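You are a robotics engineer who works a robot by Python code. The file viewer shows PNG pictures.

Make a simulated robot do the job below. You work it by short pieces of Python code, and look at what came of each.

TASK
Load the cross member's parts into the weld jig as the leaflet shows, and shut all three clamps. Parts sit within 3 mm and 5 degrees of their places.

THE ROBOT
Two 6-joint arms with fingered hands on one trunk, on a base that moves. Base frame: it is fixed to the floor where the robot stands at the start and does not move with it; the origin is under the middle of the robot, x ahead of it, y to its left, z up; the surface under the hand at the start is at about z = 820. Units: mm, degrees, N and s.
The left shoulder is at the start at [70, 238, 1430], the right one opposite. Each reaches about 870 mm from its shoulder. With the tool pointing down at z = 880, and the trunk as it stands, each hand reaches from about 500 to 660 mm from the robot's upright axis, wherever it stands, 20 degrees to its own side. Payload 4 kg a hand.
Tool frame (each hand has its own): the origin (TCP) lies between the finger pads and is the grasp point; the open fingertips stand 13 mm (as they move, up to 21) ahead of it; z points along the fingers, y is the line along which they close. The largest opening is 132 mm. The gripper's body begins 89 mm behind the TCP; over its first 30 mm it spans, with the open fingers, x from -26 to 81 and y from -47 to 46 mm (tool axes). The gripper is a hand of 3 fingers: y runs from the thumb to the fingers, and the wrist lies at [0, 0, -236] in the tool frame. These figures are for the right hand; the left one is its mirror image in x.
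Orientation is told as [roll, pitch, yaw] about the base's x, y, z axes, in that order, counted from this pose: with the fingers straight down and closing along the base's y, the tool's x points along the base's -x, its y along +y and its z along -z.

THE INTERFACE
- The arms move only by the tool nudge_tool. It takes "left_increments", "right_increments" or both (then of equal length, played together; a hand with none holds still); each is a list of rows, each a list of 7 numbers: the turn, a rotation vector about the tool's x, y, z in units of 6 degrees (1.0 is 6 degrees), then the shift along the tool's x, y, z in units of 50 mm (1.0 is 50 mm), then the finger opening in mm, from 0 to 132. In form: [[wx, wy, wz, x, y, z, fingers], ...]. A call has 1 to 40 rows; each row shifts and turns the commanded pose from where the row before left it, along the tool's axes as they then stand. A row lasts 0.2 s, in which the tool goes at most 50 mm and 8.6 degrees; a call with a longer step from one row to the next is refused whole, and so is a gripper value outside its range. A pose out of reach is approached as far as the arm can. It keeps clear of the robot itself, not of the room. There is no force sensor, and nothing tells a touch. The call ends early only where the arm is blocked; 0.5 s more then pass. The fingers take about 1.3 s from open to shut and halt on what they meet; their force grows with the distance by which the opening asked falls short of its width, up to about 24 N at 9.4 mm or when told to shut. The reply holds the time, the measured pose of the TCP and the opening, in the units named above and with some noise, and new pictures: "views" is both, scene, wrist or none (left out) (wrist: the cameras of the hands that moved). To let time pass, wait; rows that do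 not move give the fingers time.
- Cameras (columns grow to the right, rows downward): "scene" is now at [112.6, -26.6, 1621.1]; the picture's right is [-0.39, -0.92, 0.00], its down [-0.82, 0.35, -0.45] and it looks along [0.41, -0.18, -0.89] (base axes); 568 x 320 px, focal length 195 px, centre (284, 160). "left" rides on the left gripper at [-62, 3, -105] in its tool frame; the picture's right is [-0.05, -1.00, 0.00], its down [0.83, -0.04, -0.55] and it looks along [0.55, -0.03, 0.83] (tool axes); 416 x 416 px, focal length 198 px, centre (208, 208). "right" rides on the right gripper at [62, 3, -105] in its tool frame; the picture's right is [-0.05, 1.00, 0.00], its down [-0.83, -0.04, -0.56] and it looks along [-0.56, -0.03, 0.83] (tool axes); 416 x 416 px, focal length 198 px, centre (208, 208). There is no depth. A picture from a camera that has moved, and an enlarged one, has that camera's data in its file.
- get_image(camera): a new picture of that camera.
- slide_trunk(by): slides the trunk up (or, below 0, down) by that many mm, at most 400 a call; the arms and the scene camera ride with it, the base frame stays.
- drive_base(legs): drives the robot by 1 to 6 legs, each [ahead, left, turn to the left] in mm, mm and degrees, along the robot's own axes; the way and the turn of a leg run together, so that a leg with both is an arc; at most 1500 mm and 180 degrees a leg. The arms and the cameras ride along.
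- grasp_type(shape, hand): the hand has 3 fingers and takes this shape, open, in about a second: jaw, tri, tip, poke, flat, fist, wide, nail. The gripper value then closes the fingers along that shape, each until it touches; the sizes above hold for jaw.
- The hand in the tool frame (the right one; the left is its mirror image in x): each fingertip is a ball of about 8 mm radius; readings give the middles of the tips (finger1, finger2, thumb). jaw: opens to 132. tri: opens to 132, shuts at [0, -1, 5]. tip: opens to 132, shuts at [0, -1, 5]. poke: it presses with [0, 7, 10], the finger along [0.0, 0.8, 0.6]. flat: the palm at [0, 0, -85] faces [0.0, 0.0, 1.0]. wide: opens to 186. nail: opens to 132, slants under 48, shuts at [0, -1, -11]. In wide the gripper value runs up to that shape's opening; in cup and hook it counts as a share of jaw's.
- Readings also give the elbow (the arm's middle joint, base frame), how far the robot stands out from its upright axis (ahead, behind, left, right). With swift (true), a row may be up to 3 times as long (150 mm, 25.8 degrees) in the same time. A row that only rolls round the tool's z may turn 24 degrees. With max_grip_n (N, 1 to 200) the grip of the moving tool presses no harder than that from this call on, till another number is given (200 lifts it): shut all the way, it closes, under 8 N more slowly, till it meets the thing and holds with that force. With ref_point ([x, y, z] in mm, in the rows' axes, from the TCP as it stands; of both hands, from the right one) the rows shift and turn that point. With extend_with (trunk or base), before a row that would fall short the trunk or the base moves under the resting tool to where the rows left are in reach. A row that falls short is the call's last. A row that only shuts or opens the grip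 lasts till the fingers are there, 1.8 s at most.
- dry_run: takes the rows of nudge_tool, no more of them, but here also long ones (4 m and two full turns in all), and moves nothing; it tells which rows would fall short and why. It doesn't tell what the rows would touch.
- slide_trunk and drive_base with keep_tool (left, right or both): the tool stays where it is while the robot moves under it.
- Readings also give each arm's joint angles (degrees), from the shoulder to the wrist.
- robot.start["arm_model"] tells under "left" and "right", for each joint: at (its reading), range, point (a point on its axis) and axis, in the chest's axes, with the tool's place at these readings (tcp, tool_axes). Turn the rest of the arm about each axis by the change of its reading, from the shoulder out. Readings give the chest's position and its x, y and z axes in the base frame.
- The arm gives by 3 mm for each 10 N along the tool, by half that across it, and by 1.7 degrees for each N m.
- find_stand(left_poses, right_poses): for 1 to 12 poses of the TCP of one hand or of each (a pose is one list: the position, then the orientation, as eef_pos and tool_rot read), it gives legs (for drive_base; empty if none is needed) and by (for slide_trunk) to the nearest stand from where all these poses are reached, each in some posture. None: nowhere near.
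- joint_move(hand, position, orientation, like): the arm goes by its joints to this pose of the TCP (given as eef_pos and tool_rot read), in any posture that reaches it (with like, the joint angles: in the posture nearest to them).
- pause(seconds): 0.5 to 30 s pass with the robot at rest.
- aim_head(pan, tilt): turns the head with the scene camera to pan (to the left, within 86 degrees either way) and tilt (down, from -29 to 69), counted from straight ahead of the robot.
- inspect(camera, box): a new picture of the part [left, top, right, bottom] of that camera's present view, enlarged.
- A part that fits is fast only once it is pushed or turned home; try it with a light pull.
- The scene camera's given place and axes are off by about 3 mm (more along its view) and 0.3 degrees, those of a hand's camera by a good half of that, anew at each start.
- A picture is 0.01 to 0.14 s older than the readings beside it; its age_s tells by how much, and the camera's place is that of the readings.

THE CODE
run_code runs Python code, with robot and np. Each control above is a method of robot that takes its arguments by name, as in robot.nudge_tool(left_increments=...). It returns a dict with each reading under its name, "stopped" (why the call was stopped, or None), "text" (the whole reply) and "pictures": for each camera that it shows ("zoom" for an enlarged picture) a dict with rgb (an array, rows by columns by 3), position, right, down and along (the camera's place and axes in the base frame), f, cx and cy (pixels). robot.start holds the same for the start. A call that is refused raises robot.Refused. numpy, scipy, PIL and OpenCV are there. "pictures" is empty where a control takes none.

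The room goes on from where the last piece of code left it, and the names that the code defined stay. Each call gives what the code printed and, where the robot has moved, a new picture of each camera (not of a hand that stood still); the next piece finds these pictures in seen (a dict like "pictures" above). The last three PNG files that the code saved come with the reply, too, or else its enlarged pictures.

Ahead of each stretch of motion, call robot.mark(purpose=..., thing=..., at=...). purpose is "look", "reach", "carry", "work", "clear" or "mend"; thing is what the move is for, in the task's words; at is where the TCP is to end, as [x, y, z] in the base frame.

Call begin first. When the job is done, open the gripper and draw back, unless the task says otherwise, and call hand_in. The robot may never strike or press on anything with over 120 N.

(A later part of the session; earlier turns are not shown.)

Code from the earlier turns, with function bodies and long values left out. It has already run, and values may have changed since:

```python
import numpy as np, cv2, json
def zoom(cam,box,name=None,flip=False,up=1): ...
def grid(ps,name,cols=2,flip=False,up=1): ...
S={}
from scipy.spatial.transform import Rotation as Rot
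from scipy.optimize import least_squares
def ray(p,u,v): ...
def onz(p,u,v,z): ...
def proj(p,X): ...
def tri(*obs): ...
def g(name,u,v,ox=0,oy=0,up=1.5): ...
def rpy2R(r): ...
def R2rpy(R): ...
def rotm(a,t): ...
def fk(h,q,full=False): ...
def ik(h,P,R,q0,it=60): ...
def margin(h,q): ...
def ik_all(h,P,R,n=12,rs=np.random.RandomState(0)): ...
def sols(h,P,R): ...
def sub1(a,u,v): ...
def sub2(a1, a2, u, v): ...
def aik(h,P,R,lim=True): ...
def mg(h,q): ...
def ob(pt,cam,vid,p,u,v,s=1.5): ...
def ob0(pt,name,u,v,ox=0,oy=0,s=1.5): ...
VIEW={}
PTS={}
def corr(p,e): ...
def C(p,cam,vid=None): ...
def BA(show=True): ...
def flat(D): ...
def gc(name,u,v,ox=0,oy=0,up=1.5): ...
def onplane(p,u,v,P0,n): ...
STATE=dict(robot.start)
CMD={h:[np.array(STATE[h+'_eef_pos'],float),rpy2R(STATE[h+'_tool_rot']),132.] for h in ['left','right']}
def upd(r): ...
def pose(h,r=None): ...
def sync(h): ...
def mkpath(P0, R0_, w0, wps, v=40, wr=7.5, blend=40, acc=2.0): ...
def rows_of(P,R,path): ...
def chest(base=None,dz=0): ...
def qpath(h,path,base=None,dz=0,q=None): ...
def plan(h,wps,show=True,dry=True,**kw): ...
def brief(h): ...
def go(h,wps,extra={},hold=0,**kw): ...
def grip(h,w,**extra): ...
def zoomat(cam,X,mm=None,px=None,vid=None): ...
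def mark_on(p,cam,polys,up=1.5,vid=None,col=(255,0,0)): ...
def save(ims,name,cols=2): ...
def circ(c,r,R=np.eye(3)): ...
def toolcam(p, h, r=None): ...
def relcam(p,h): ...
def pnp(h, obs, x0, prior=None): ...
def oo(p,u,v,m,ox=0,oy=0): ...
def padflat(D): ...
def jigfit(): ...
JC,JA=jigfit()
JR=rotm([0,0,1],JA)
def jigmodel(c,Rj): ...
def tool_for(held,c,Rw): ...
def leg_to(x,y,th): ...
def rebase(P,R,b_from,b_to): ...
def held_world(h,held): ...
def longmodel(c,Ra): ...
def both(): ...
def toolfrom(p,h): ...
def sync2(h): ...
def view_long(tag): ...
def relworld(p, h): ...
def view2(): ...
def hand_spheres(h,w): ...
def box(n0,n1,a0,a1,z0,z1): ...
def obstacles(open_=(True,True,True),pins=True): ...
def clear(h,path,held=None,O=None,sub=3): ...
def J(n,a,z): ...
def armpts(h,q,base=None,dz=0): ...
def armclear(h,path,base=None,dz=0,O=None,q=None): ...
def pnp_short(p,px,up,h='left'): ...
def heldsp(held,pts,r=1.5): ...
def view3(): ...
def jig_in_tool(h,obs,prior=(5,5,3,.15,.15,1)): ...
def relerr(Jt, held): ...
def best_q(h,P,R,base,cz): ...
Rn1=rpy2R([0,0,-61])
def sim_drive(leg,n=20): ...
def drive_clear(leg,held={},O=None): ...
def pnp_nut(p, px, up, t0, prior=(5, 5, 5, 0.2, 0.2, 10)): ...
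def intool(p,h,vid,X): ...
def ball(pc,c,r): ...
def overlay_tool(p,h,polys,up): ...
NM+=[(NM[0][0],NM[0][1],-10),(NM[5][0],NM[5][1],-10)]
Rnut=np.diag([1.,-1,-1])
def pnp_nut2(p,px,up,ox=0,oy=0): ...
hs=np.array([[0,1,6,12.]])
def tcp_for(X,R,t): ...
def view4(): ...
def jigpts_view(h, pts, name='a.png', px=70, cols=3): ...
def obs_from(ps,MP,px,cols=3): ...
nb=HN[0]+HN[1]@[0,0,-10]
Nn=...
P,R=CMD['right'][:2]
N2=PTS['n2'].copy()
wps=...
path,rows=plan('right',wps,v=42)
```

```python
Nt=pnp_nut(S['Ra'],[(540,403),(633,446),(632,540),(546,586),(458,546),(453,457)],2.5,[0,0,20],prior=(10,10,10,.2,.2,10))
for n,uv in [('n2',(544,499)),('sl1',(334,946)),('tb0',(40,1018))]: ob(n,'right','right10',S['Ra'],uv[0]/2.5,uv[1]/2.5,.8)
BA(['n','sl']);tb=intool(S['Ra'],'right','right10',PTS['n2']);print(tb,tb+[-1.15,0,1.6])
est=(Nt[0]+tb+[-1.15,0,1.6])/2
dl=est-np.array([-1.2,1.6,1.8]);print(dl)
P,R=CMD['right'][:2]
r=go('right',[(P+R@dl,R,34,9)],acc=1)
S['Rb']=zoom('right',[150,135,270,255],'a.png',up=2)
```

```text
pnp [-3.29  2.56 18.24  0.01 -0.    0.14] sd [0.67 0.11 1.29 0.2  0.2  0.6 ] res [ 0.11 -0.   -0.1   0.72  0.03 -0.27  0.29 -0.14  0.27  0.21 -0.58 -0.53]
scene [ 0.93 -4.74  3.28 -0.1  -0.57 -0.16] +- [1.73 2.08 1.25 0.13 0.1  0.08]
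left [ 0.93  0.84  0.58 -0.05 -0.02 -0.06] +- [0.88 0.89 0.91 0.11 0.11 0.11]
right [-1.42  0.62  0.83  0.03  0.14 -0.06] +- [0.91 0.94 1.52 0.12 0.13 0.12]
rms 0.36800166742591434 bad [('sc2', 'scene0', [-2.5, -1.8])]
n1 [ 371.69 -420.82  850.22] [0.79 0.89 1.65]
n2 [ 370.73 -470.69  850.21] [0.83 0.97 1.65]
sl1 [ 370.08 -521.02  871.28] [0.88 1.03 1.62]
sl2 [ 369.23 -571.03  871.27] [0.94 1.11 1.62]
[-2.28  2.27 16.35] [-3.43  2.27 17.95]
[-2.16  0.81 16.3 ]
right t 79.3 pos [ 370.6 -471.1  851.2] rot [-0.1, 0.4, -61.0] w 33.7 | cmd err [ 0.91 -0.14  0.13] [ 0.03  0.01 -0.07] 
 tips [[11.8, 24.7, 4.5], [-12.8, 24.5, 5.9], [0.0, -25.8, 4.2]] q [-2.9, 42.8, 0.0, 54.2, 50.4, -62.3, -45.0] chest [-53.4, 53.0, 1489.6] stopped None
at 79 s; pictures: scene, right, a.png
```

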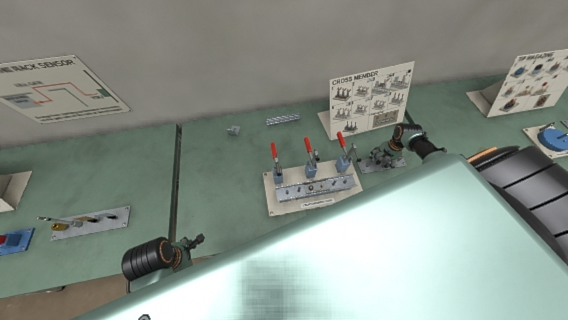

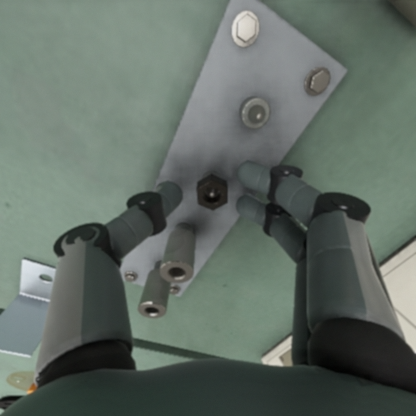

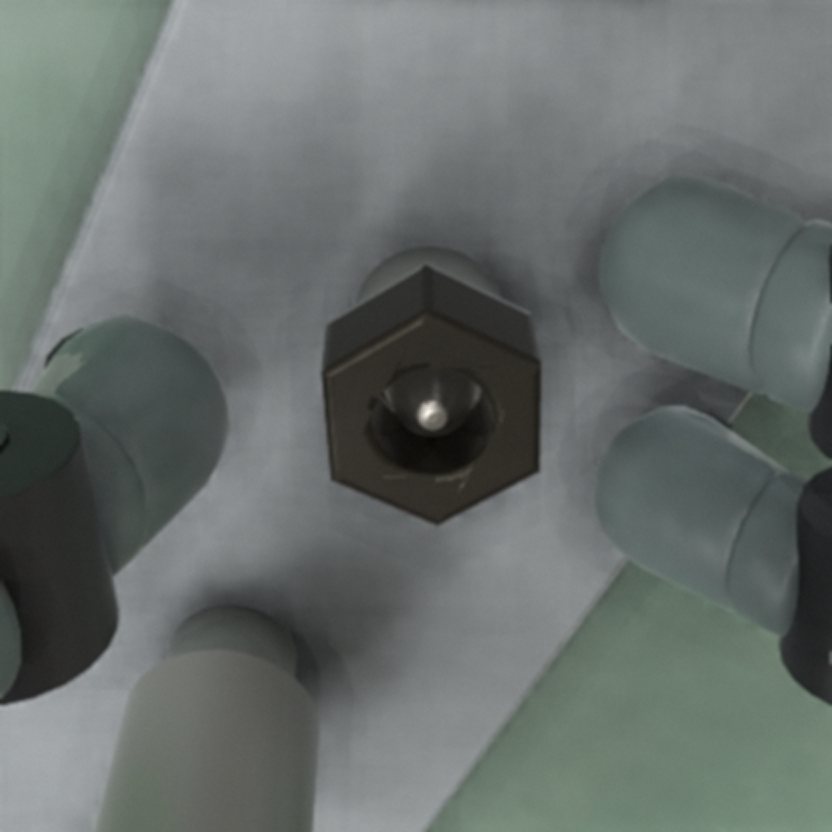

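```python
r=grip('right',0,max_grip_n=9)
robot.mark(purpose='carry',thing='nut',at=J(0,-25,921).tolist())
P,R=CMD['right'][:2]
Rp=rpy2R([0,0,0.5])@rotm([1,0,0],-2)
Pb=tcp_for(J(0.3,-24,925),Rp,nb)
wps=[(P+[0,0,22],R,0,10),(J(42,-300,915),[0,0,-52],0,35),(J(-34,-205,962),[0,0,-26],0),(J(-34,-110,968),[0,0,-8],0),(J(-10,-34,966),Rp,0,30),(Pb,Rp,0,14)]
path,rows=plan('right',wps,v=42,show=False);clear('right',path,hs)
if 7<STATE['right_width']<14:
    r=go('right',wps,v=42,hold=1);sync2('right')
    S['Ra']=zoom('right',[165,140,260,235],'b.png',up=2)
    MP=[(0,24,25.4),(0,-125,26.8),(0,75,47.3),(-23.7,-47.7,29.8),(-23.7,47.7,29.8),(0,-24,3)]
    ps=jigpts_view('right',MP)
```

```text
right t 80.7 pos [ 370.5 -471.2  851.5] rot [-0.2, 0.3, -60.7] w 10.9 | cmd err [ 0.81 -0.24  0.43] [-0.11  0.05  0.23] 
 tips [[11.7, 11.6, 4.4], [-12.4, 12.3, 4.8], [-0.1, -15.0, 3.5]] q [-3.0, 42.8, 0.0, 54.3, 50.4, -62.3, -44.9] chest [-53.7, 52.8, 1489.6] stopped None
every row is in reach
right fingertips at the last pose, as now bent (base frame): [[284.0, -147.0, 932.0], [308.0, -147.0, 932.0], [297.0, -174.0, 932.0]]
clear [('pin-75', (8.4, 16)), ('held-pin-75', (12.0, 12)), ('pad2', (18.2, 8)), ('spin2', (21.0, 8)), ('pad1', (31.5, 16)), ('spin1', (32.0, 16))]
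right t 85.0 pos [ 296.9 -159.4  936.6] rot [1.9, -0.2, 0.3] w 9.6 | cmd err [ 1.83  0.69 -0.62] [-0.1 -0.2 -0.2] 
 tips [[12.1, 11.1, 5.0], [-11.9, 12.0, 5.2], [0.2, -16.3, 4.5]] q [-20.9, 12.3, 0.0, 114.4, 13.3, -92.2, -74.2] chest [-54.6, 53.6, 1489.6] stopped None
sync [ 296.9 -159.4  936.6] [ 295.49 -160.43  936.69]
at 85 s; pictures: scene, right, b.png, a.png
```

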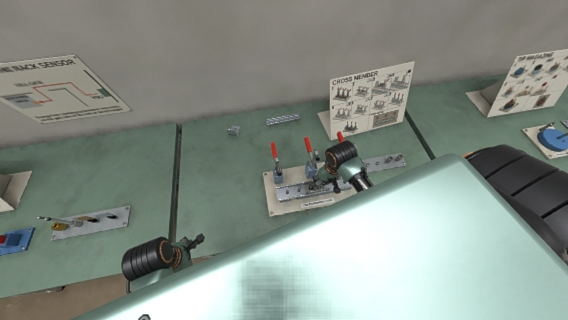

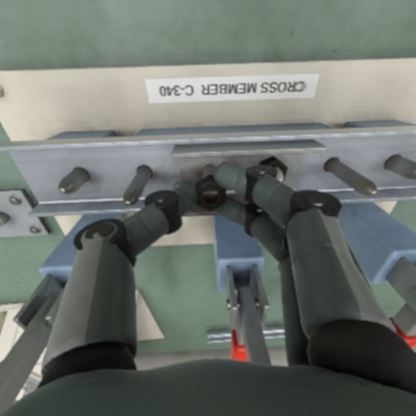

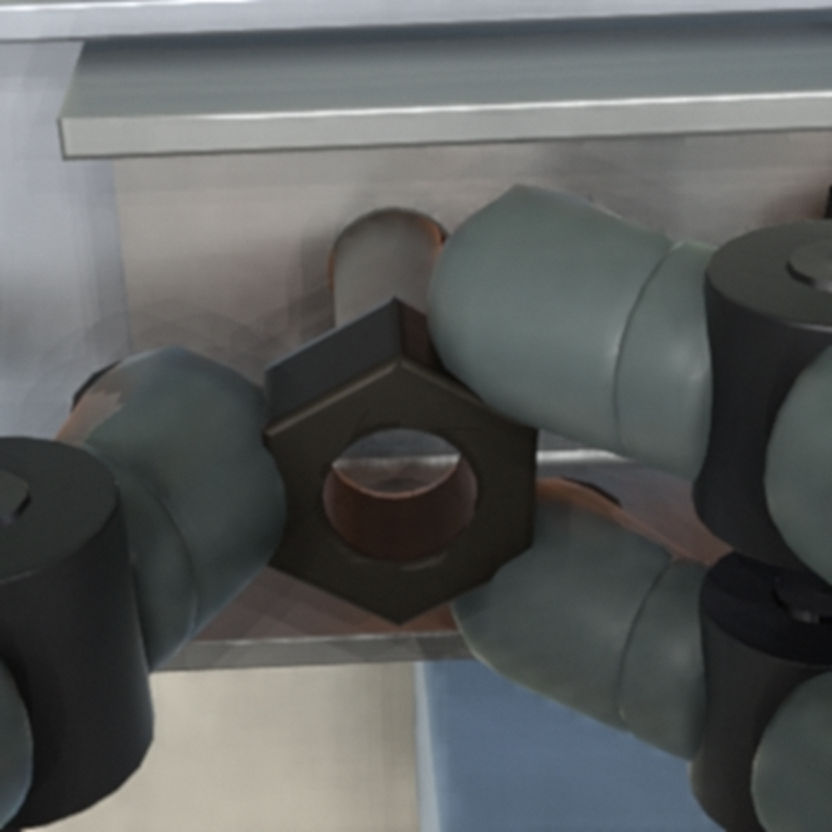

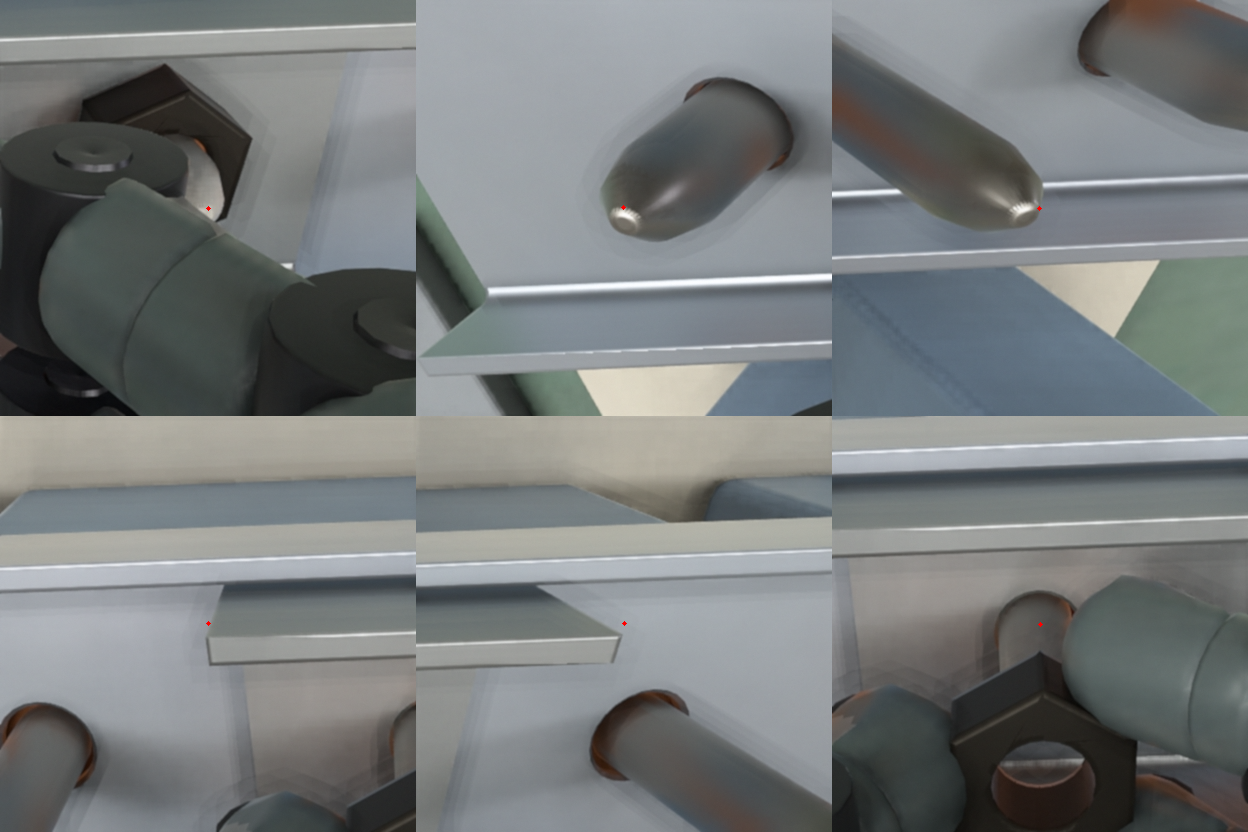

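```python
Jt=jig_in_tool('right',obs_from(ps,MP,[None,(625,222),(1025,213),(206,637),(622,636),(1036,634)]),prior=(5,5,3,.3,.3,1))
HN=pnp_nut2(S['Ra'],[(401,359),(538,430),(533,546),(400,625),None,(263,437),(397,297),(264,374)],2)
nb=HN[0]+HN[1]@[0,0,-10]
e=Jt[1].T@(nb-Jt[0])
print('nut top',Jt[1].T@(HN[0]-Jt[0]),'bottom',e,'rot',Rot.from_matrix(Jt[1].T@HN[1]).as_euler('xyz',degrees=True))
for t_ in STATE['right_fingertips']: print(Jt[1].T@(np.array(t_)-Jt[0]))
```

```text
pnp [-1.45 23.74 45.    0.45  0.45 -0.06] sd [0.11 0.05 0.09 0.08 0.18 0.05] res [-0.94 -0.08  3.19  2.29  1.91  0.95 -5.53 -1.56  1.58 -2.09]
pnp [-1.94  0.33  2.2   3.19  1.29  1.86] sd [0.3  0.06 0.55 0.71 0.71 0.4 ] res [ 0.09  0.66 -0.18 -2.39 -0.43  5.03  1.79 -1.18  1.1  -0.07 -2.65 -0.13  0.29 -2.1 ]
nut top [  0.67 -25.15  41.79] bottom [  0.54 -25.3   31.79] rot [  0.82  -0.75 179.52]
[-13.6  -14.62  39.3 ]
[ 10.37 -13.14  39.38]
[ -1.05 -41.72  38.79]
at 85 s; pictures: none, as the robot has not moved
```

```python
P,R=CMD['right'][:2]
r=go('right',[(P+[0.1,1.4,-2],R,0,4),(P+[0.1,1.4,-15.3],R,0,5)],acc=1)
view4()
```

```text
right t 86.5 pos [ 297.7 -157.6  921.1] rot [1.9, -0.3, 0.3] w 9.6 | cmd err [ 1.4   0.91 -0.25] [-0.02 -0.17 -0.03] 
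 tips [[12.1, 11.1, 5.0], [-11.9, 12.0, 5.2], [0.2, -16.3, 4.5]] q [-20.5, 11.3, 0.0, 111.4, 12.4, -89.7, -75.2] chest [-54.5, 53.6, 1489.6] stopped None
at 86 s; pictures: scene, right, a.png, b.png
```

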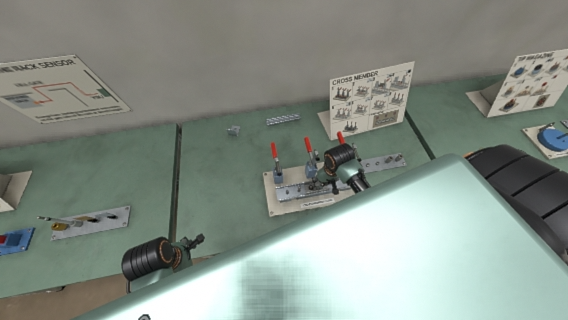

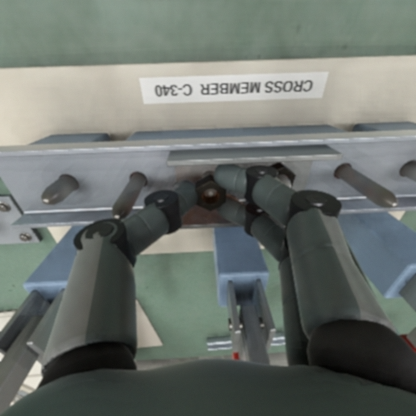

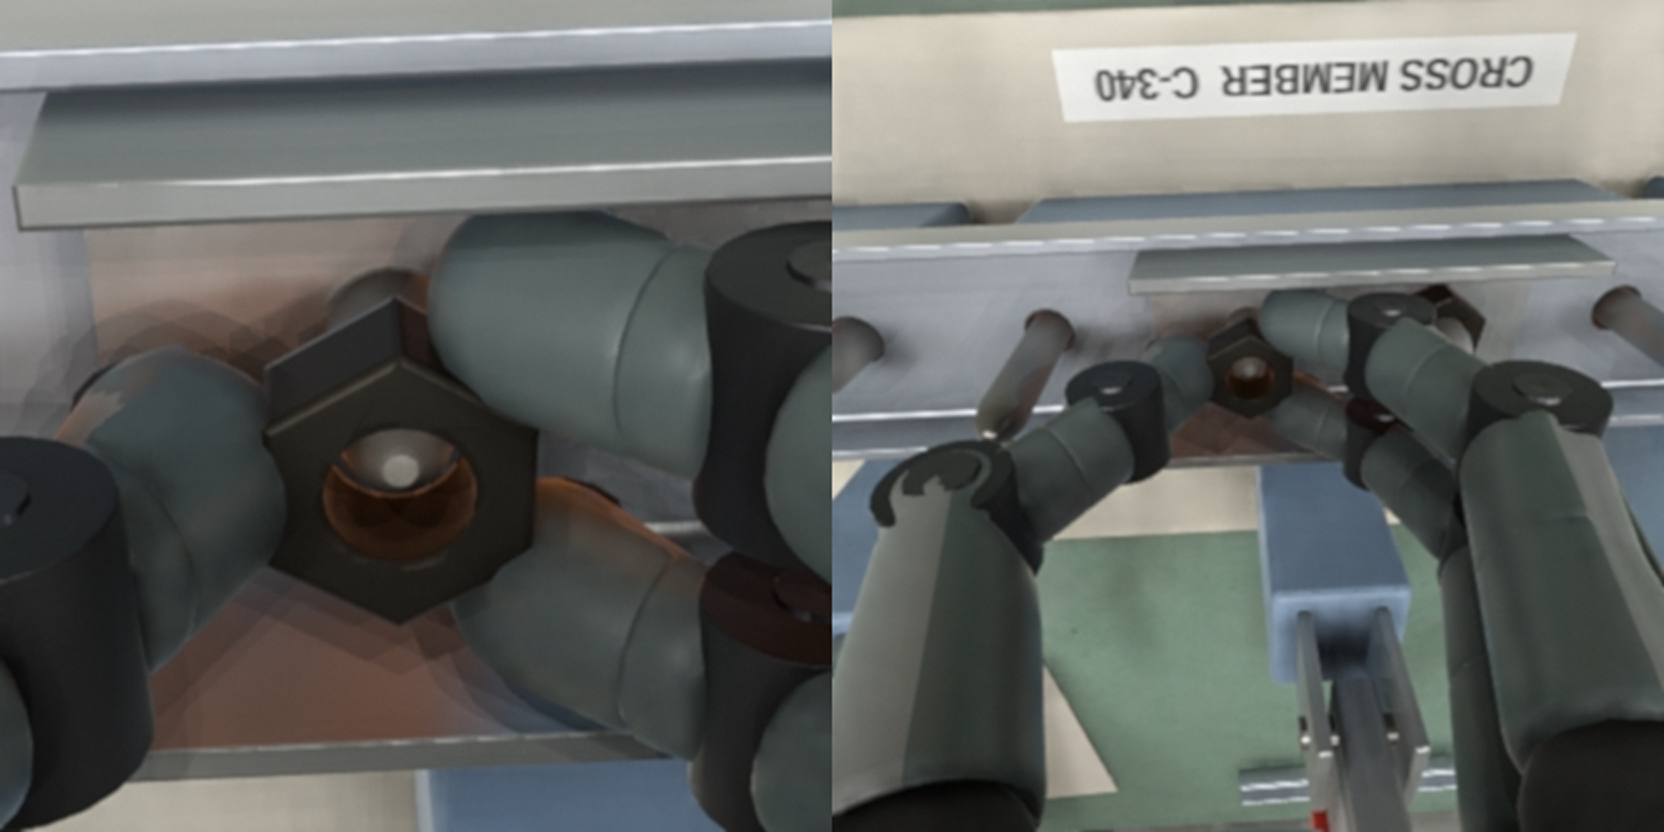

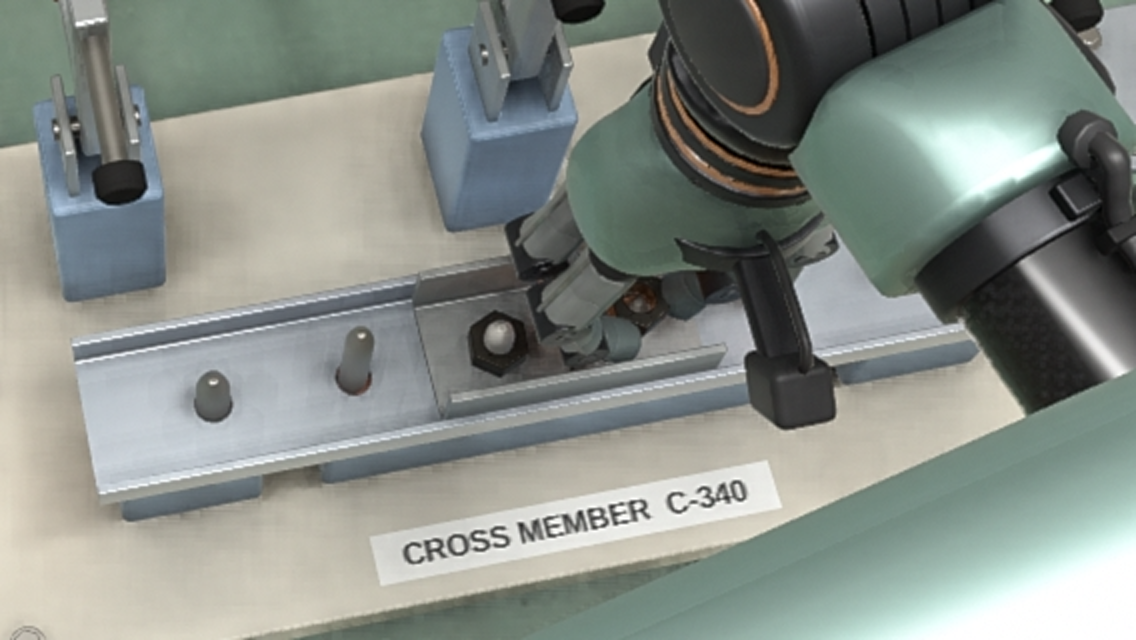

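```python
robot.mark(purpose='clear',thing='nut',at=J(-10,-34,964).tolist())
r=grip('right',20)
view4()
```

```text
right t 87.5 pos [ 296.1 -158.1  922.1] rot [1.9, -0.2, 0.3] w 18.8 | cmd err [-0.2   0.41  0.75] [-0.02 -0.07 -0.03] 
 tips [[11.6, 16.9, 4.6], [-12.4, 18.2, 5.8], [-0.7, -18.9, 3.9]] q [-20.6, 11.3, 0.0, 111.5, 12.4, -89.7, -75.2] chest [-54.6, 53.5, 1489.6] stopped None
at 88 s; pictures: scene, right, a.png, b.png
```

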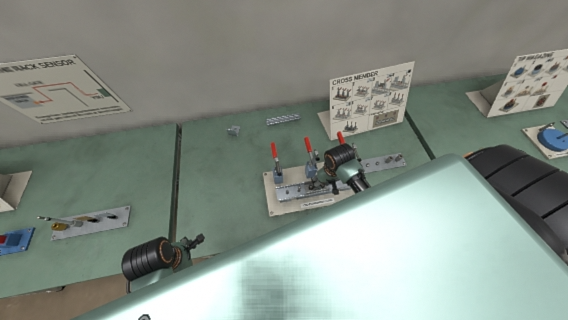

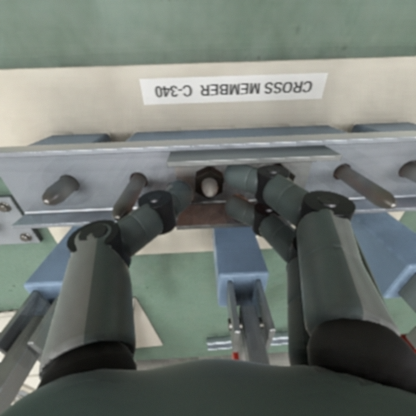

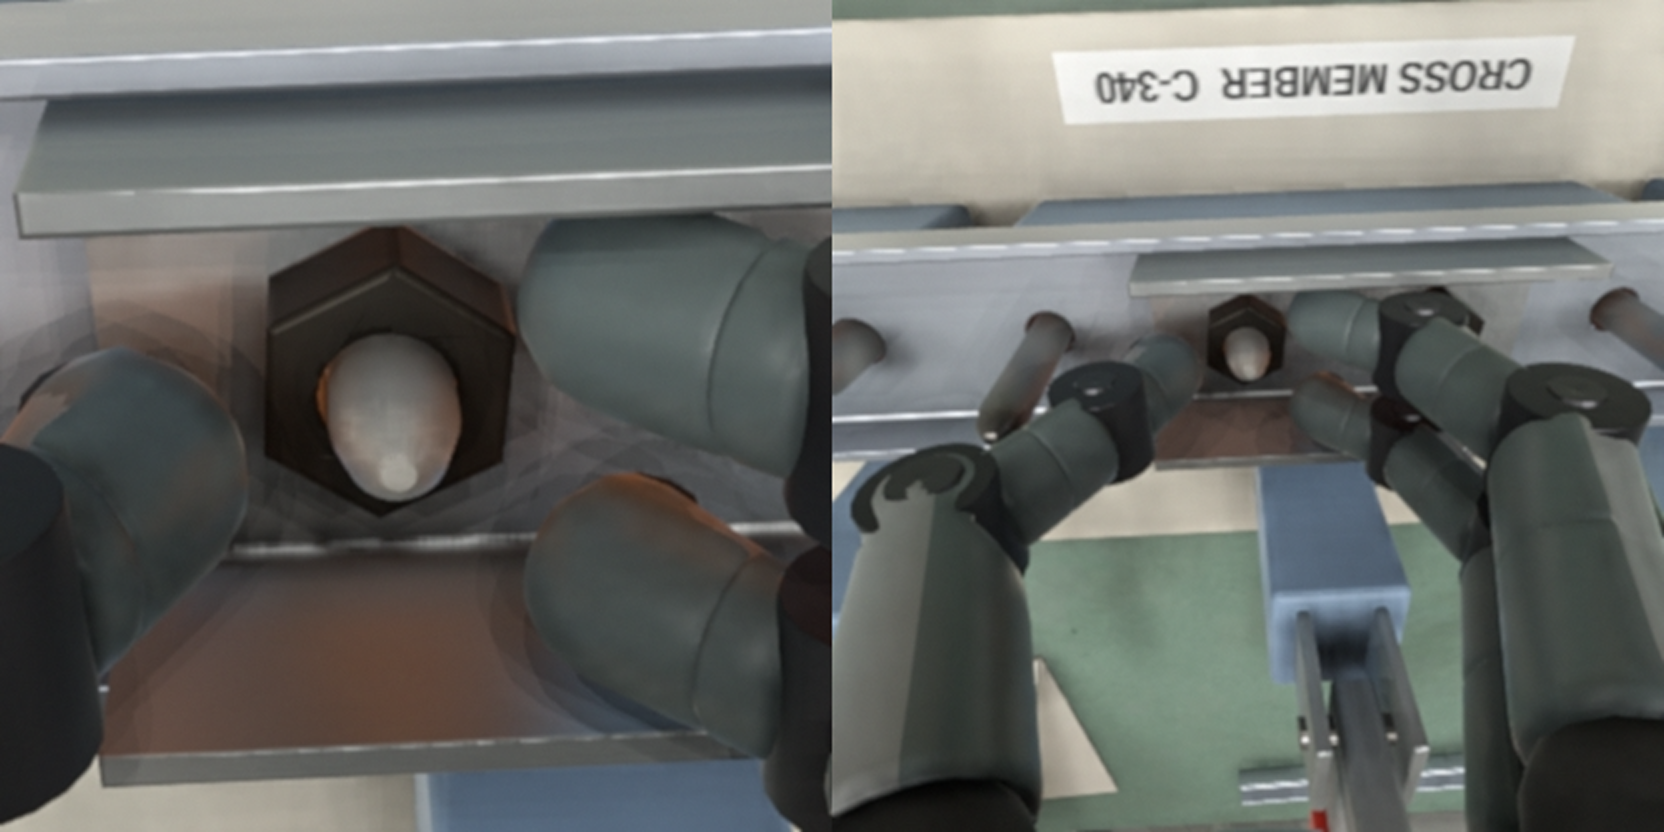

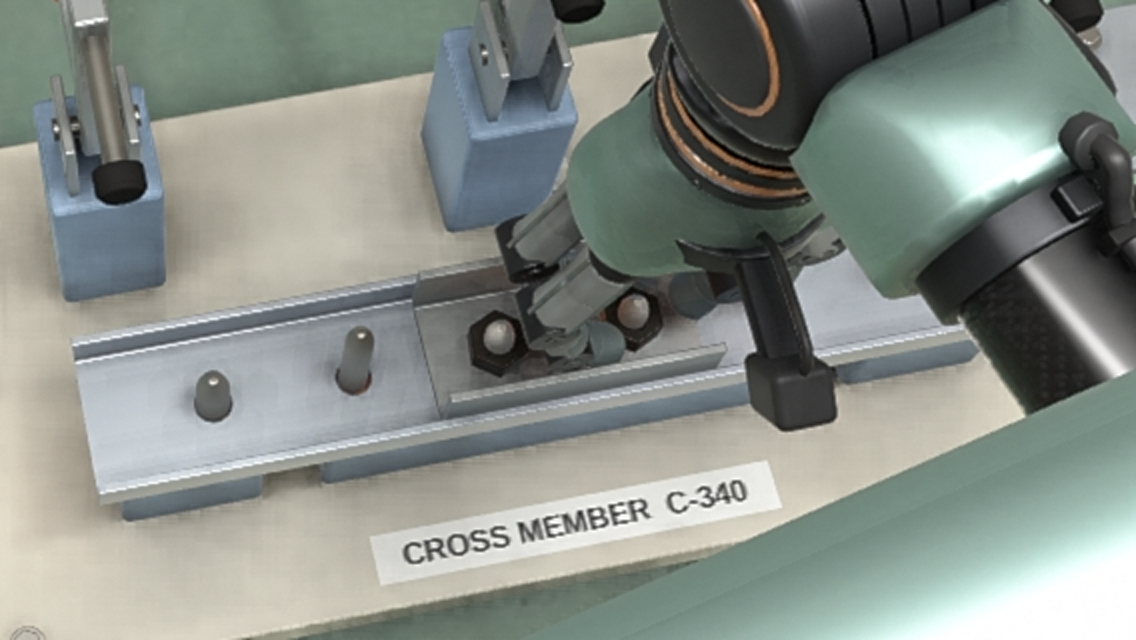

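```python
Nn=pnp('right',[(S['Ra'],uv[0]/2,uv[1]/2,m) for uv,m in zip([(396,267),(516,340),(503,460),(381,517),(265,457),(268,334)],NM)],(np.array([0,1,15.]),Rnut),[5,5,10,1,1,10])
P,R=CMD['right'][:2];print(JR.T@(P+R@Nn[0]-JC-[0,0,3]),Rot.from_matrix(JR.T@R@Nn[1]).as_euler('xyz',degrees=True))
S1=PTS['sl1'].copy();Rs=rpy2R([0,0,-45])
wps=[(P+[0,0,20],None,20,14),(J(-12,-36,966),[0,0,-2],24,28),(J(-34,-110,968),[0,0,-8],30),(J(-34,-205,962),[0,0,-24],36),(J(40,-330,922),[0,0,-40],36),([S1[0],S1[1],905],Rs,36,30),(np.r_[S1[:2],891]-Rs@[0,1.3,0],Rs,36,14)]
path,rows=plan('right',wps,v=42);clear('right',path)
print(qpath('right',[(np.r_[S1[:2],869],Rs,0),(np.r_[PTS['sl2'][:2],869],Rs,0)]))
```

```text
pnp [-1.6  -0.57 17.02  1.12  0.71  5.26] sd [0.43 0.07 0.84 0.8  0.8  0.4 ] res [-0.48  0.72 -0.48 -0.63  0.06  1.31  0.55  0.3   0.73 -0.35 -0.3  -1.3 ]
[  1.83 -24.2   11.6 ] [ -0.78  -0.71 176.2 ]
[ 296. -159.  925.] [ 2. -0.  0.] 20 ([-20.0, 11.0, 0.0, 112.0, 13.0, -90.0, -75.0], 25)
[ 295. -159.  935.] [ 2. -0.  0.] 20 ([-21.0, 12.0, 0.0, 114.0, 13.0, -92.0, -74.0], 23)
[ 290. -166.  952.] [ 1. -0. -1.] 22 ([-22.0, 14.0, 0.0, 117.0, 14.0, -95.0, -72.0], 20)
[ 279. -188.  964.] [ 0. -0. -3.] 25 ([-25.0, 21.0, 0.0, 121.0, 19.0, -94.0, -65.0], 21)
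[ 267. -225.  967.] [-0.  0. -7.] 28 ([-30.0, 33.0, 0.0, 122.0, 28.0, -88.0, -56.0], 22)
[ 261. -265.  966.] [ -0.   0. -12.] 31 ([-36.0, 47.0, 0.0, 121.0, 38.0, -77.0, -45.0], 23)
[ 259. -305.  964.] [  0.   0. -18.] 34 ([-43.0, 61.0, 0.0, 118.0, 46.0, -64.0, -34.0], 23)
[ 266. -344.  959.] [  0.   0. -24.] 36 ([-47.0, 70.0, 0.0, 112.0, 53.0, -54.0, -29.0], 19)
[ 281. -379.  949.] [  0.   0. -29.] 36 ([-45.0, 70.0, 0.0, 105.0, 58.0, -52.0, -32.0], 21)
[ 301. -413.  938.] [  0.   0. -33.] 36 ([-38.0, 66.0, 0.0, 96.0, 62.0, -55.0, -39.0], 28)
[ 320. -447.  928.] [  0.   0. -38.] 36 ([-31.0, 61.0, 0.0, 86.0, 64.0, -58.0, -45.0], 35)
[ 338. -476.  919.] [  0.   0. -41.] 36 ([-23.0, 58.0, 0.0, 77.0, 63.0, -61.0, -51.0], 43)
[ 355. -499.  912.] [  0.   0. -43.] 36 ([-15.0, 54.0, 0.0, 67.0, 62.0, -63.0, -57.0], 51)
[ 366. -516.  903.] [  0.   0. -45.] 36 ([-8.0, 52.0, 0.0, 58.0, 60.0, -64.0, -62.0], 51)
[ 369. -522.  894.] [  0.   0. -45.] 36 ([-4.0, 50.0, 0.0, 53.0, 59.0, -64.0, -65.0], 51)
[ 369. -522.  891.] [  0.   0. -45.] 36 ([-4.0, 50.0, 0.0, 52.0, 58.0, -64.0, -65.0], 50)
every row is in reach
right fingertips at the last pose, as now bent (base frame): [[373.0, -501.0, 886.0], [390.0, -517.0, 885.0], [356.0, -535.0, 887.0]]
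clear [('pin-75', (0.4, 0)), ('pad2', (18.4, 7)), ('spin2', (20.0, 7)), ('pad1', (30.5, 0)), ('spin1', (30.6, 0)), ('pin-125', (32.3, 6))]
[array([  1.11,  46.22,   0.  ,  44.97,  55.1 , -61.77, -69.58]), None]
at 88 s; pictures: scene
```

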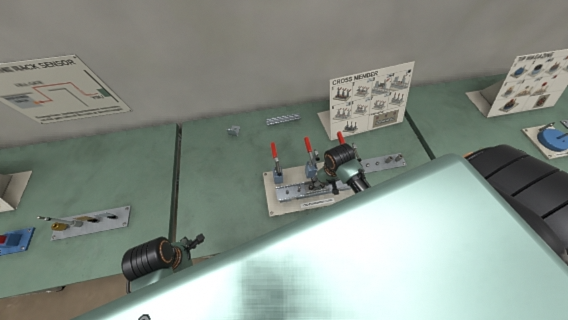

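```python
wps[0]=(P+[0,2,20],None,20,14);wps[1]=(J(-12,-32,966),[0,0,-2],24,28)
robot.mark(purpose='reach',thing='sleeve',at=[float(S1[0]),float(S1[1]),869.])
r=go('right',wps,v=42);sync2('right')
S['Ra']=zoom('right',[120,110,300,290],'a.png',up=2.5)
```

```text
right t 91.2 pos [ 368.6 -521.   890.7] rot [-0.1, 0.2, -45.1] w 33.2 | cmd err [-0.56  0.94 -0.3 ] [ 0.07  0.21 -0.1 ] 
 tips [[11.5, 25.0, 6.1], [-12.4, 25.4, 5.9], [0.2, -27.0, 3.6]] q [-4.6, 50.0, 0.0, 53.7, 58.4, -63.8, -64.3] chest [-54.8, 52.5, 1489.5] stopped None
sync [ 368.6 -521.   890.7] [ 368.38 -521.78  890.34]
at 91 s; pictures: scene, right, a.png
```

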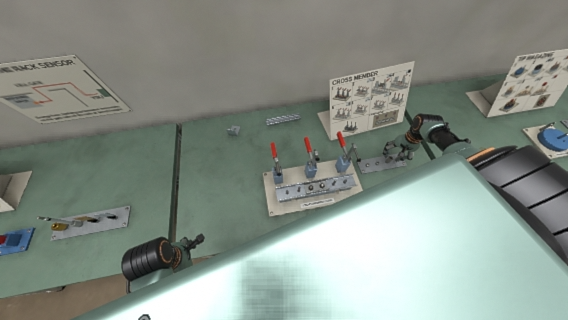

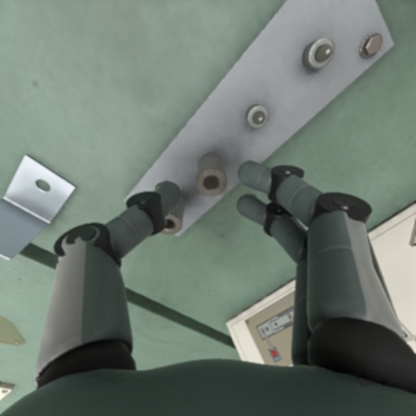

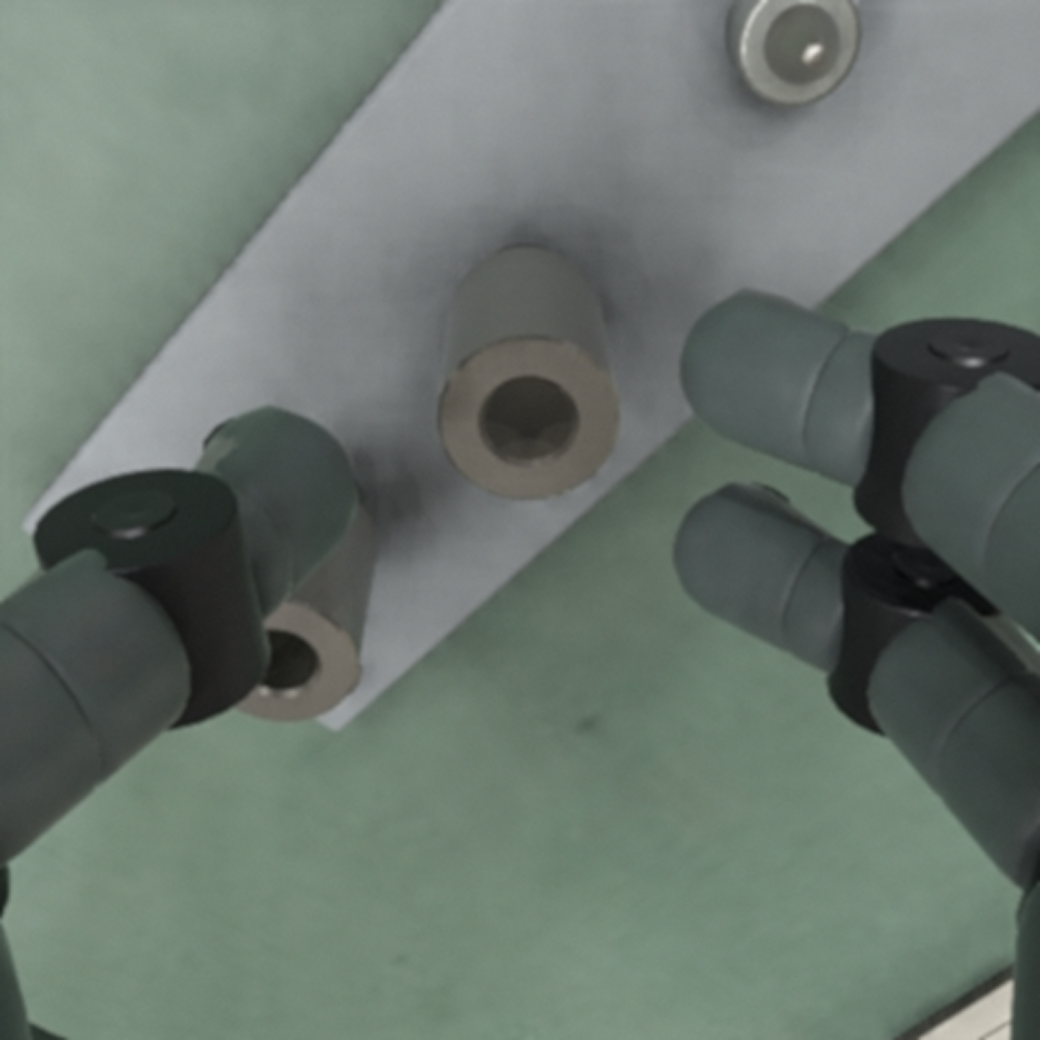

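```python
for n,uv in [('sl1',(528.5,419.5)),('sl2',(283,662))]: ob(n,'right','right11',S['Ra'],uv[0]/2.5,uv[1]/2.5,.8)
BA(['sl']);tb=intool(S['Ra'],'right','right11',PTS['sl1']);print(tb,VIEW['right11'])
pc=relcam(S['Ra'],'right');a=onz(pc,438/2.5,419/2.5,tb[2]);b_=onz(pc,619/2.5,414/2.5,tb[2]);SD=np.linalg.norm(a-b_);print('dia',SD)
print('length',onplane(pc,527/2.5,245/2.5,tb+[SD/2,0,0],[1,0,0])-tb)
dl=tb-np.array([0,1.0,-2.0]);print(dl)
P,R=CMD['right'][:2]
r=go('right',[(P+R@dl,R,36,9)],acc=1)
S['Rb']=zoom('right',[150,135,270,255],'a.png',up=2)
```

```text
scene [ 0.99 -4.75  3.32 -0.1  -0.58 -0.17] +- [1.72 2.08 1.25 0.13 0.1  0.08]
left [ 0.93  0.84  0.59 -0.05 -0.02 -0.06] +- [0.88 0.89 0.91 0.11 0.11 0.11]
right [-1.58  0.63  0.76  0.04  0.16 -0.05] +- [0.9  0.93 1.52 0.12 0.13 0.12]
rms 0.37175465548964653 bad [('sc2', 'scene0', [-2.5, -1.8])]
sl1 [ 370.04 -521.02  871.26] [0.87 1.   1.6 ]
sl2 [ 369.38 -570.99  871.28] [0.93 1.1  1.6 ]
[-0.76  0.99 19.41] [-0.52  0.02 -0.3   0.   -0.01  0.02]
dia 21.716280128632995
length [10.86  0.58 32.09]
[-0.76 -0.01 21.41]
right t 93.1 pos [ 369.8 -523.3  869.8] rot [-0.1, 0.1, -45.1] w 33.2 | cmd err [ 0.85 -1.4   0.7 ] [-0.08 -0.04  0.05] 
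 tips [[11.5, 25.0, 6.1], [-12.4, 25.4, 5.9], [0.2, -27.0, 3.6]] q [-0.1, 46.9, 0.0, 46.5, 55.8, -61.9, -68.6] chest [-54.7, 52.5, 1489.5] stopped None
at 93 s; pictures: scene, right, a.png
```

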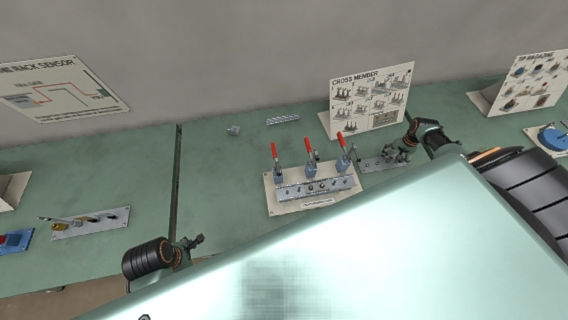

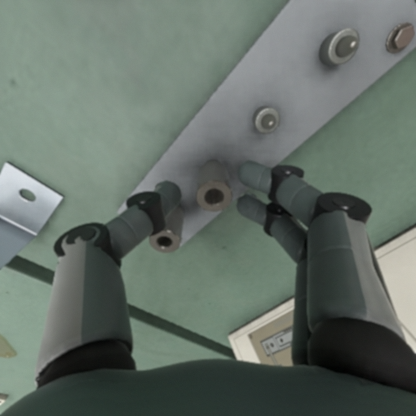

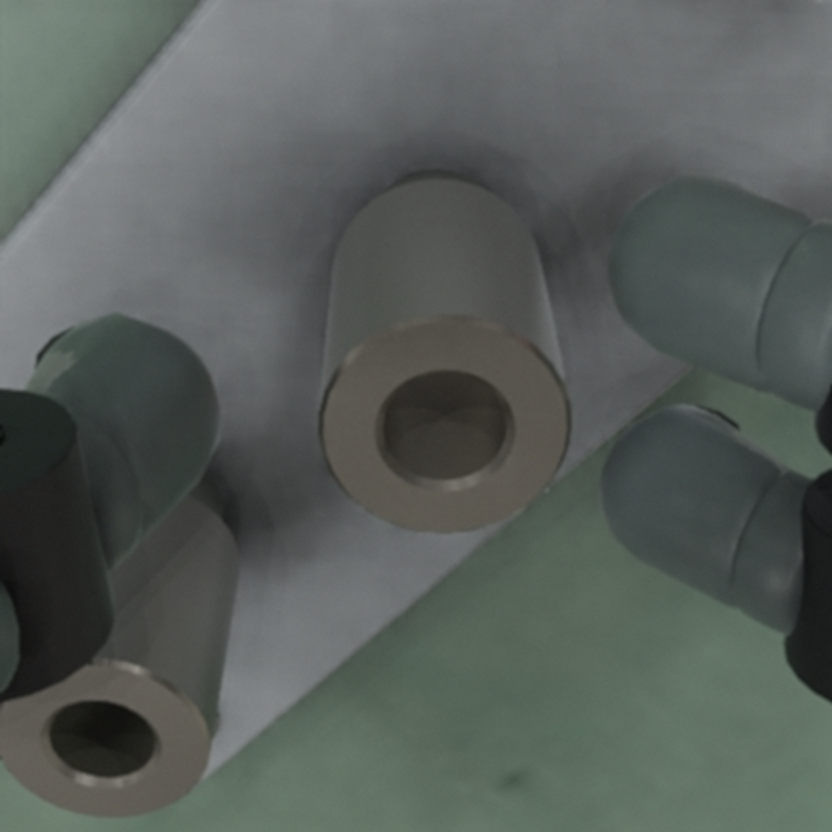

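```python
r=grip('right',0,max_grip_n=9)
S['Rb']=zoom('right',[150,135,270,255])
robot.mark(purpose='carry',thing='sleeve',at=J(0,74,923).tolist())
P,R=CMD['right'][:2]
r=go('right',[(P+[0,0,36],R,0,11)],acc=1)
S['Ra']=zoom('right',[150,135,270,255]);grid([S['Rb'],S['Ra']],'a.png',up=2)
```

```text
right t 94.5 pos [ 370.  -522.9  869.4] rot [-0.1, 0.1, -45.2] w 11.7 | cmd err [ 1.05 -1.    0.3 ] [-0.08 -0.04 -0.05] 
 tips [[11.5, 14.6, 6.2], [-11.9, 13.6, 5.1], [0.1, -15.2, 4.4]] q [-0.1, 46.8, 0.0, 46.5, 55.7, -61.9, -68.5] chest [-54.5, 52.4, 1489.5] stopped None
right t 95.8 pos [ 368.8 -521.3  905. ] rot [0.2, 0.4, -45.2] w 11.8 | cmd err [-0.15  0.6  -0.1 ] [ 0.35 -0.04 -0.05] 
 tips [[11.5, 14.6, 6.2], [-13.5, 12.2, 5.5], [0.1, -15.2, 4.4]] q [-7.6, 52.5, 0.0, 57.7, 61.1, -64.4, -62.1] chest [-54.7, 52.3, 1489.5] stopped None
at 96 s; pictures: scene, right, a.png
```

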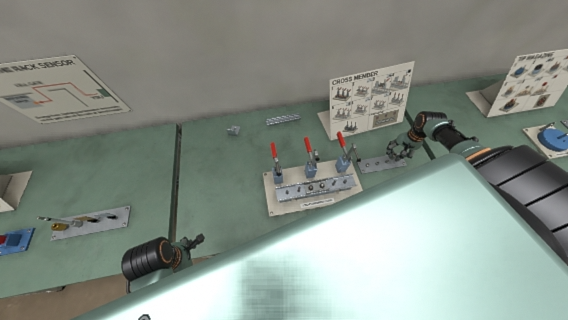

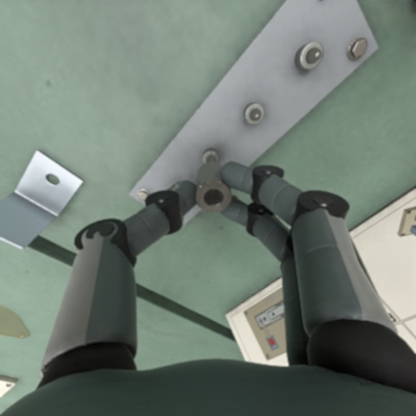

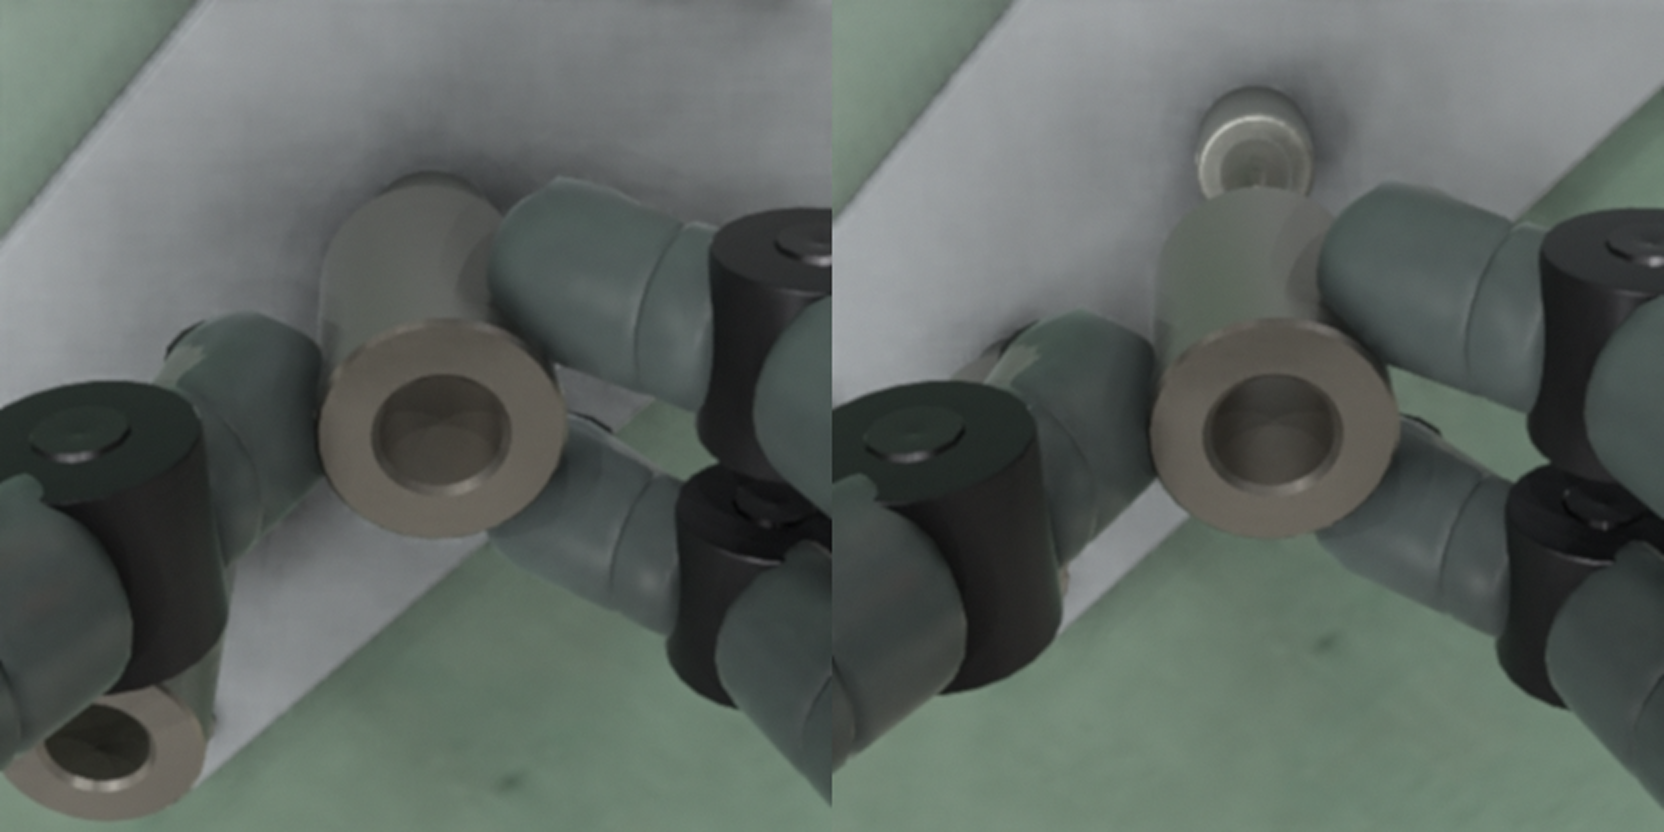

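```python
def fit_sleeve(p,top,bot,up,ox=0):
    pc=relcam(p,'right')
    def res(x):
        ax=np.array([x[3],x[4],1.]);ax/=np.linalg.norm(ax);c=x[:3];r=[]
        for pts,cc in ((top,c),(bot,c+32*ax)):
            for u,v in pts: r.append((np.linalg.norm(onplane(pc,(u-ox)/up,v/up,cc,ax)-cc)-SD/2)/.08)
        return np.r_[r,x[3:]/.1]
    s=least_squares(res,[0,1,-2,0,0.]);x=s.x;ax=np.array([x[3],x[4],1.]);ax/=np.linalg.norm(ax)
    print('top',x[:3],'bottom',x[:3]+32*ax,'tilt',np.degrees(x[3:]),'res',s.fun[:-2]*.08);return x[:3],ax
SV=fit_sleeve(S['Ra'],[(1151,430),(1399,427),(1275,319),(1275,538)],[(1258,188),(1185,218),(1325,210),(1157,275)],2,832)
def upright_R(ax,yaw):
    # tool orientation near straight down that makes the held axis vertical
    R=rpy2R([0,0,yaw]);k=np.cross(ax,[0,0,1.]);return R@Rot.from_rotvec(k).as_matrix()
Rp=upright_R(SV[1],-1);print(R2rpy(Rp),Rp@SV[1])
sb=SV[0]+32*SV[1]
Pb=tcp_for(J(0,75,947),Rp,sb);print(Pb)
hs=np.array([np.r_[SV[0]+s*SV[1],11] for s in (8,16,22)])
wps=[(J(42,-330,935),[0,0,-38],0,35),(J(-34,-205,975),[0,0,-22],0),(J(-36,-100,984),[0,0,-8],0),(J(-16,40,988),Rp,0,38),(Pb+[0,0,6],Rp,0,22),(Pb,Rp,0,8)]
path,rows=plan('right',wps,v=42);clear('right',path,hs)
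```

```text
top [-0.14  2.02 -1.81] bottom [-0.85  1.01 30.17] tilt [-1.26 -1.82] res [-0.06 -0.06  0.04  0.05  0.    0.03  0.   -0.02]
[ 1.82  1.26 -0.98] [ 0. -0. -1.]
[297.81 -61.25 977.13]
[ 365. -516.  908.] [ -0.   0. -44.] 0 ([-9.0, 53.0, 0.0, 60.0, 61.0, -64.0, -61.0], 51)
[ 353. -497.  918.] [ -0.   0. -42.] 0 ([-17.0, 56.0, 0.0, 69.0, 63.0, -63.0, -56.0], 49)
[ 336. -470.  931.] [ -0.   0. -39.] 0 ([-26.0, 61.0, 0.0, 81.0, 66.0, -60.0, -50.0], 40)
[ 317. -439.  943.] [ -0.   0. -35.] 0 ([-35.0, 67.0, 0.0, 91.0, 66.0, -55.0, -43.0], 31)
[ 297. -405.  954.] [  0.   0. -30.] 0 ([-44.0, 73.0, 0.0, 100.0, 65.0, -50.0, -36.0], 22)
[ 278. -372.  965.] [  0.   0. -26.] 0 ([-52.0, 81.0, 0.0, 109.0, 61.0, -44.0, -26.0], 14)
[ 264. -336.  973.] [  0.   0. -22.] 0 ([-52.0, 80.0, 0.0, 116.0, 54.0, -48.0, -22.0], 14)
[ 259. -297.  979.] [  0.   0. -17.] 0 ([-44.0, 65.0, 0.0, 121.0, 47.0, -64.0, -31.0], 22)
[ 259. -257.  982.] [  0.   0. -11.] 0 ([-37.0, 49.0, 0.0, 124.0, 38.0, -78.0, -42.0], 20)
[ 262. -219.  984.] [ 0.  0. -8.] 0 ([-31.0, 35.0, 0.0, 126.0, 30.0, -89.0, -52.0], 18)
[ 267. -182.  985.] [ 1.  0. -5.] 0 ([-27.0, 22.0, 0.0, 126.0, 20.0, -97.0, -61.0], 18)
[ 273. -146.  987.] [ 1.  1. -4.] 0 ([-23.0, 9.0, 0.0, 125.0, 10.0, -102.0, -70.0], 13)
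[ 279. -111.  987.] [ 2.  1. -2.] 0 ([-20.0, -1.0, 0.0, 124.0, 1.0, -104.0, -77.0], 11)
[287. -84. 986.] [ 2.  1. -1.] 0 ([-18.0, -9.0, 0.0, 121.0, -7.0, -104.0, -82.0], 11)
[294. -68. 983.] [ 2.  1. -1.] 0 ([-16.0, -13.0, 0.0, 119.0, -10.0, -103.0, -84.0], 10)
[298. -61. 979.] [ 2.  1. -1.] 0 ([-16.0, -14.0, 0.0, 117.0, -12.0, -102.0, -84.0], 9)
[298. -61. 977.] [ 2.  1. -1.] 0 ([-16.0, -14.0, 0.0, 117.0, -12.0, -102.0, -84.0], 9)
right hand would fall short: row 15, 16 (row 15: the arm would meet the robot's body; short by 16.0 mm and 0.0 degrees; no clear posture reaches the last pose from here; it does with the base 71.0 mm ahead and 71.0 to the left; it does with the tool turned by [11.0, 10.0, 0.0] degrees about the base axes; with extend_with the robot looks for a place from which the rows are in reach)
right fingertips at the last pose, as now bent (base frame): [[286.0, -46.0, 972.0], [310.0, -49.0, 972.0], [297.0, -77.0, 973.0]]
clear [('held-pin75', (4.3, 16)), ('pad0', (16.1, 16)), ('pad2', (17.7, 6)), ('spin2', (20.4, 6)), ('spin0', (20.9, 15)), ('held-pin-75', (22.8, 10))]
at 96 s; pictures: scene
```

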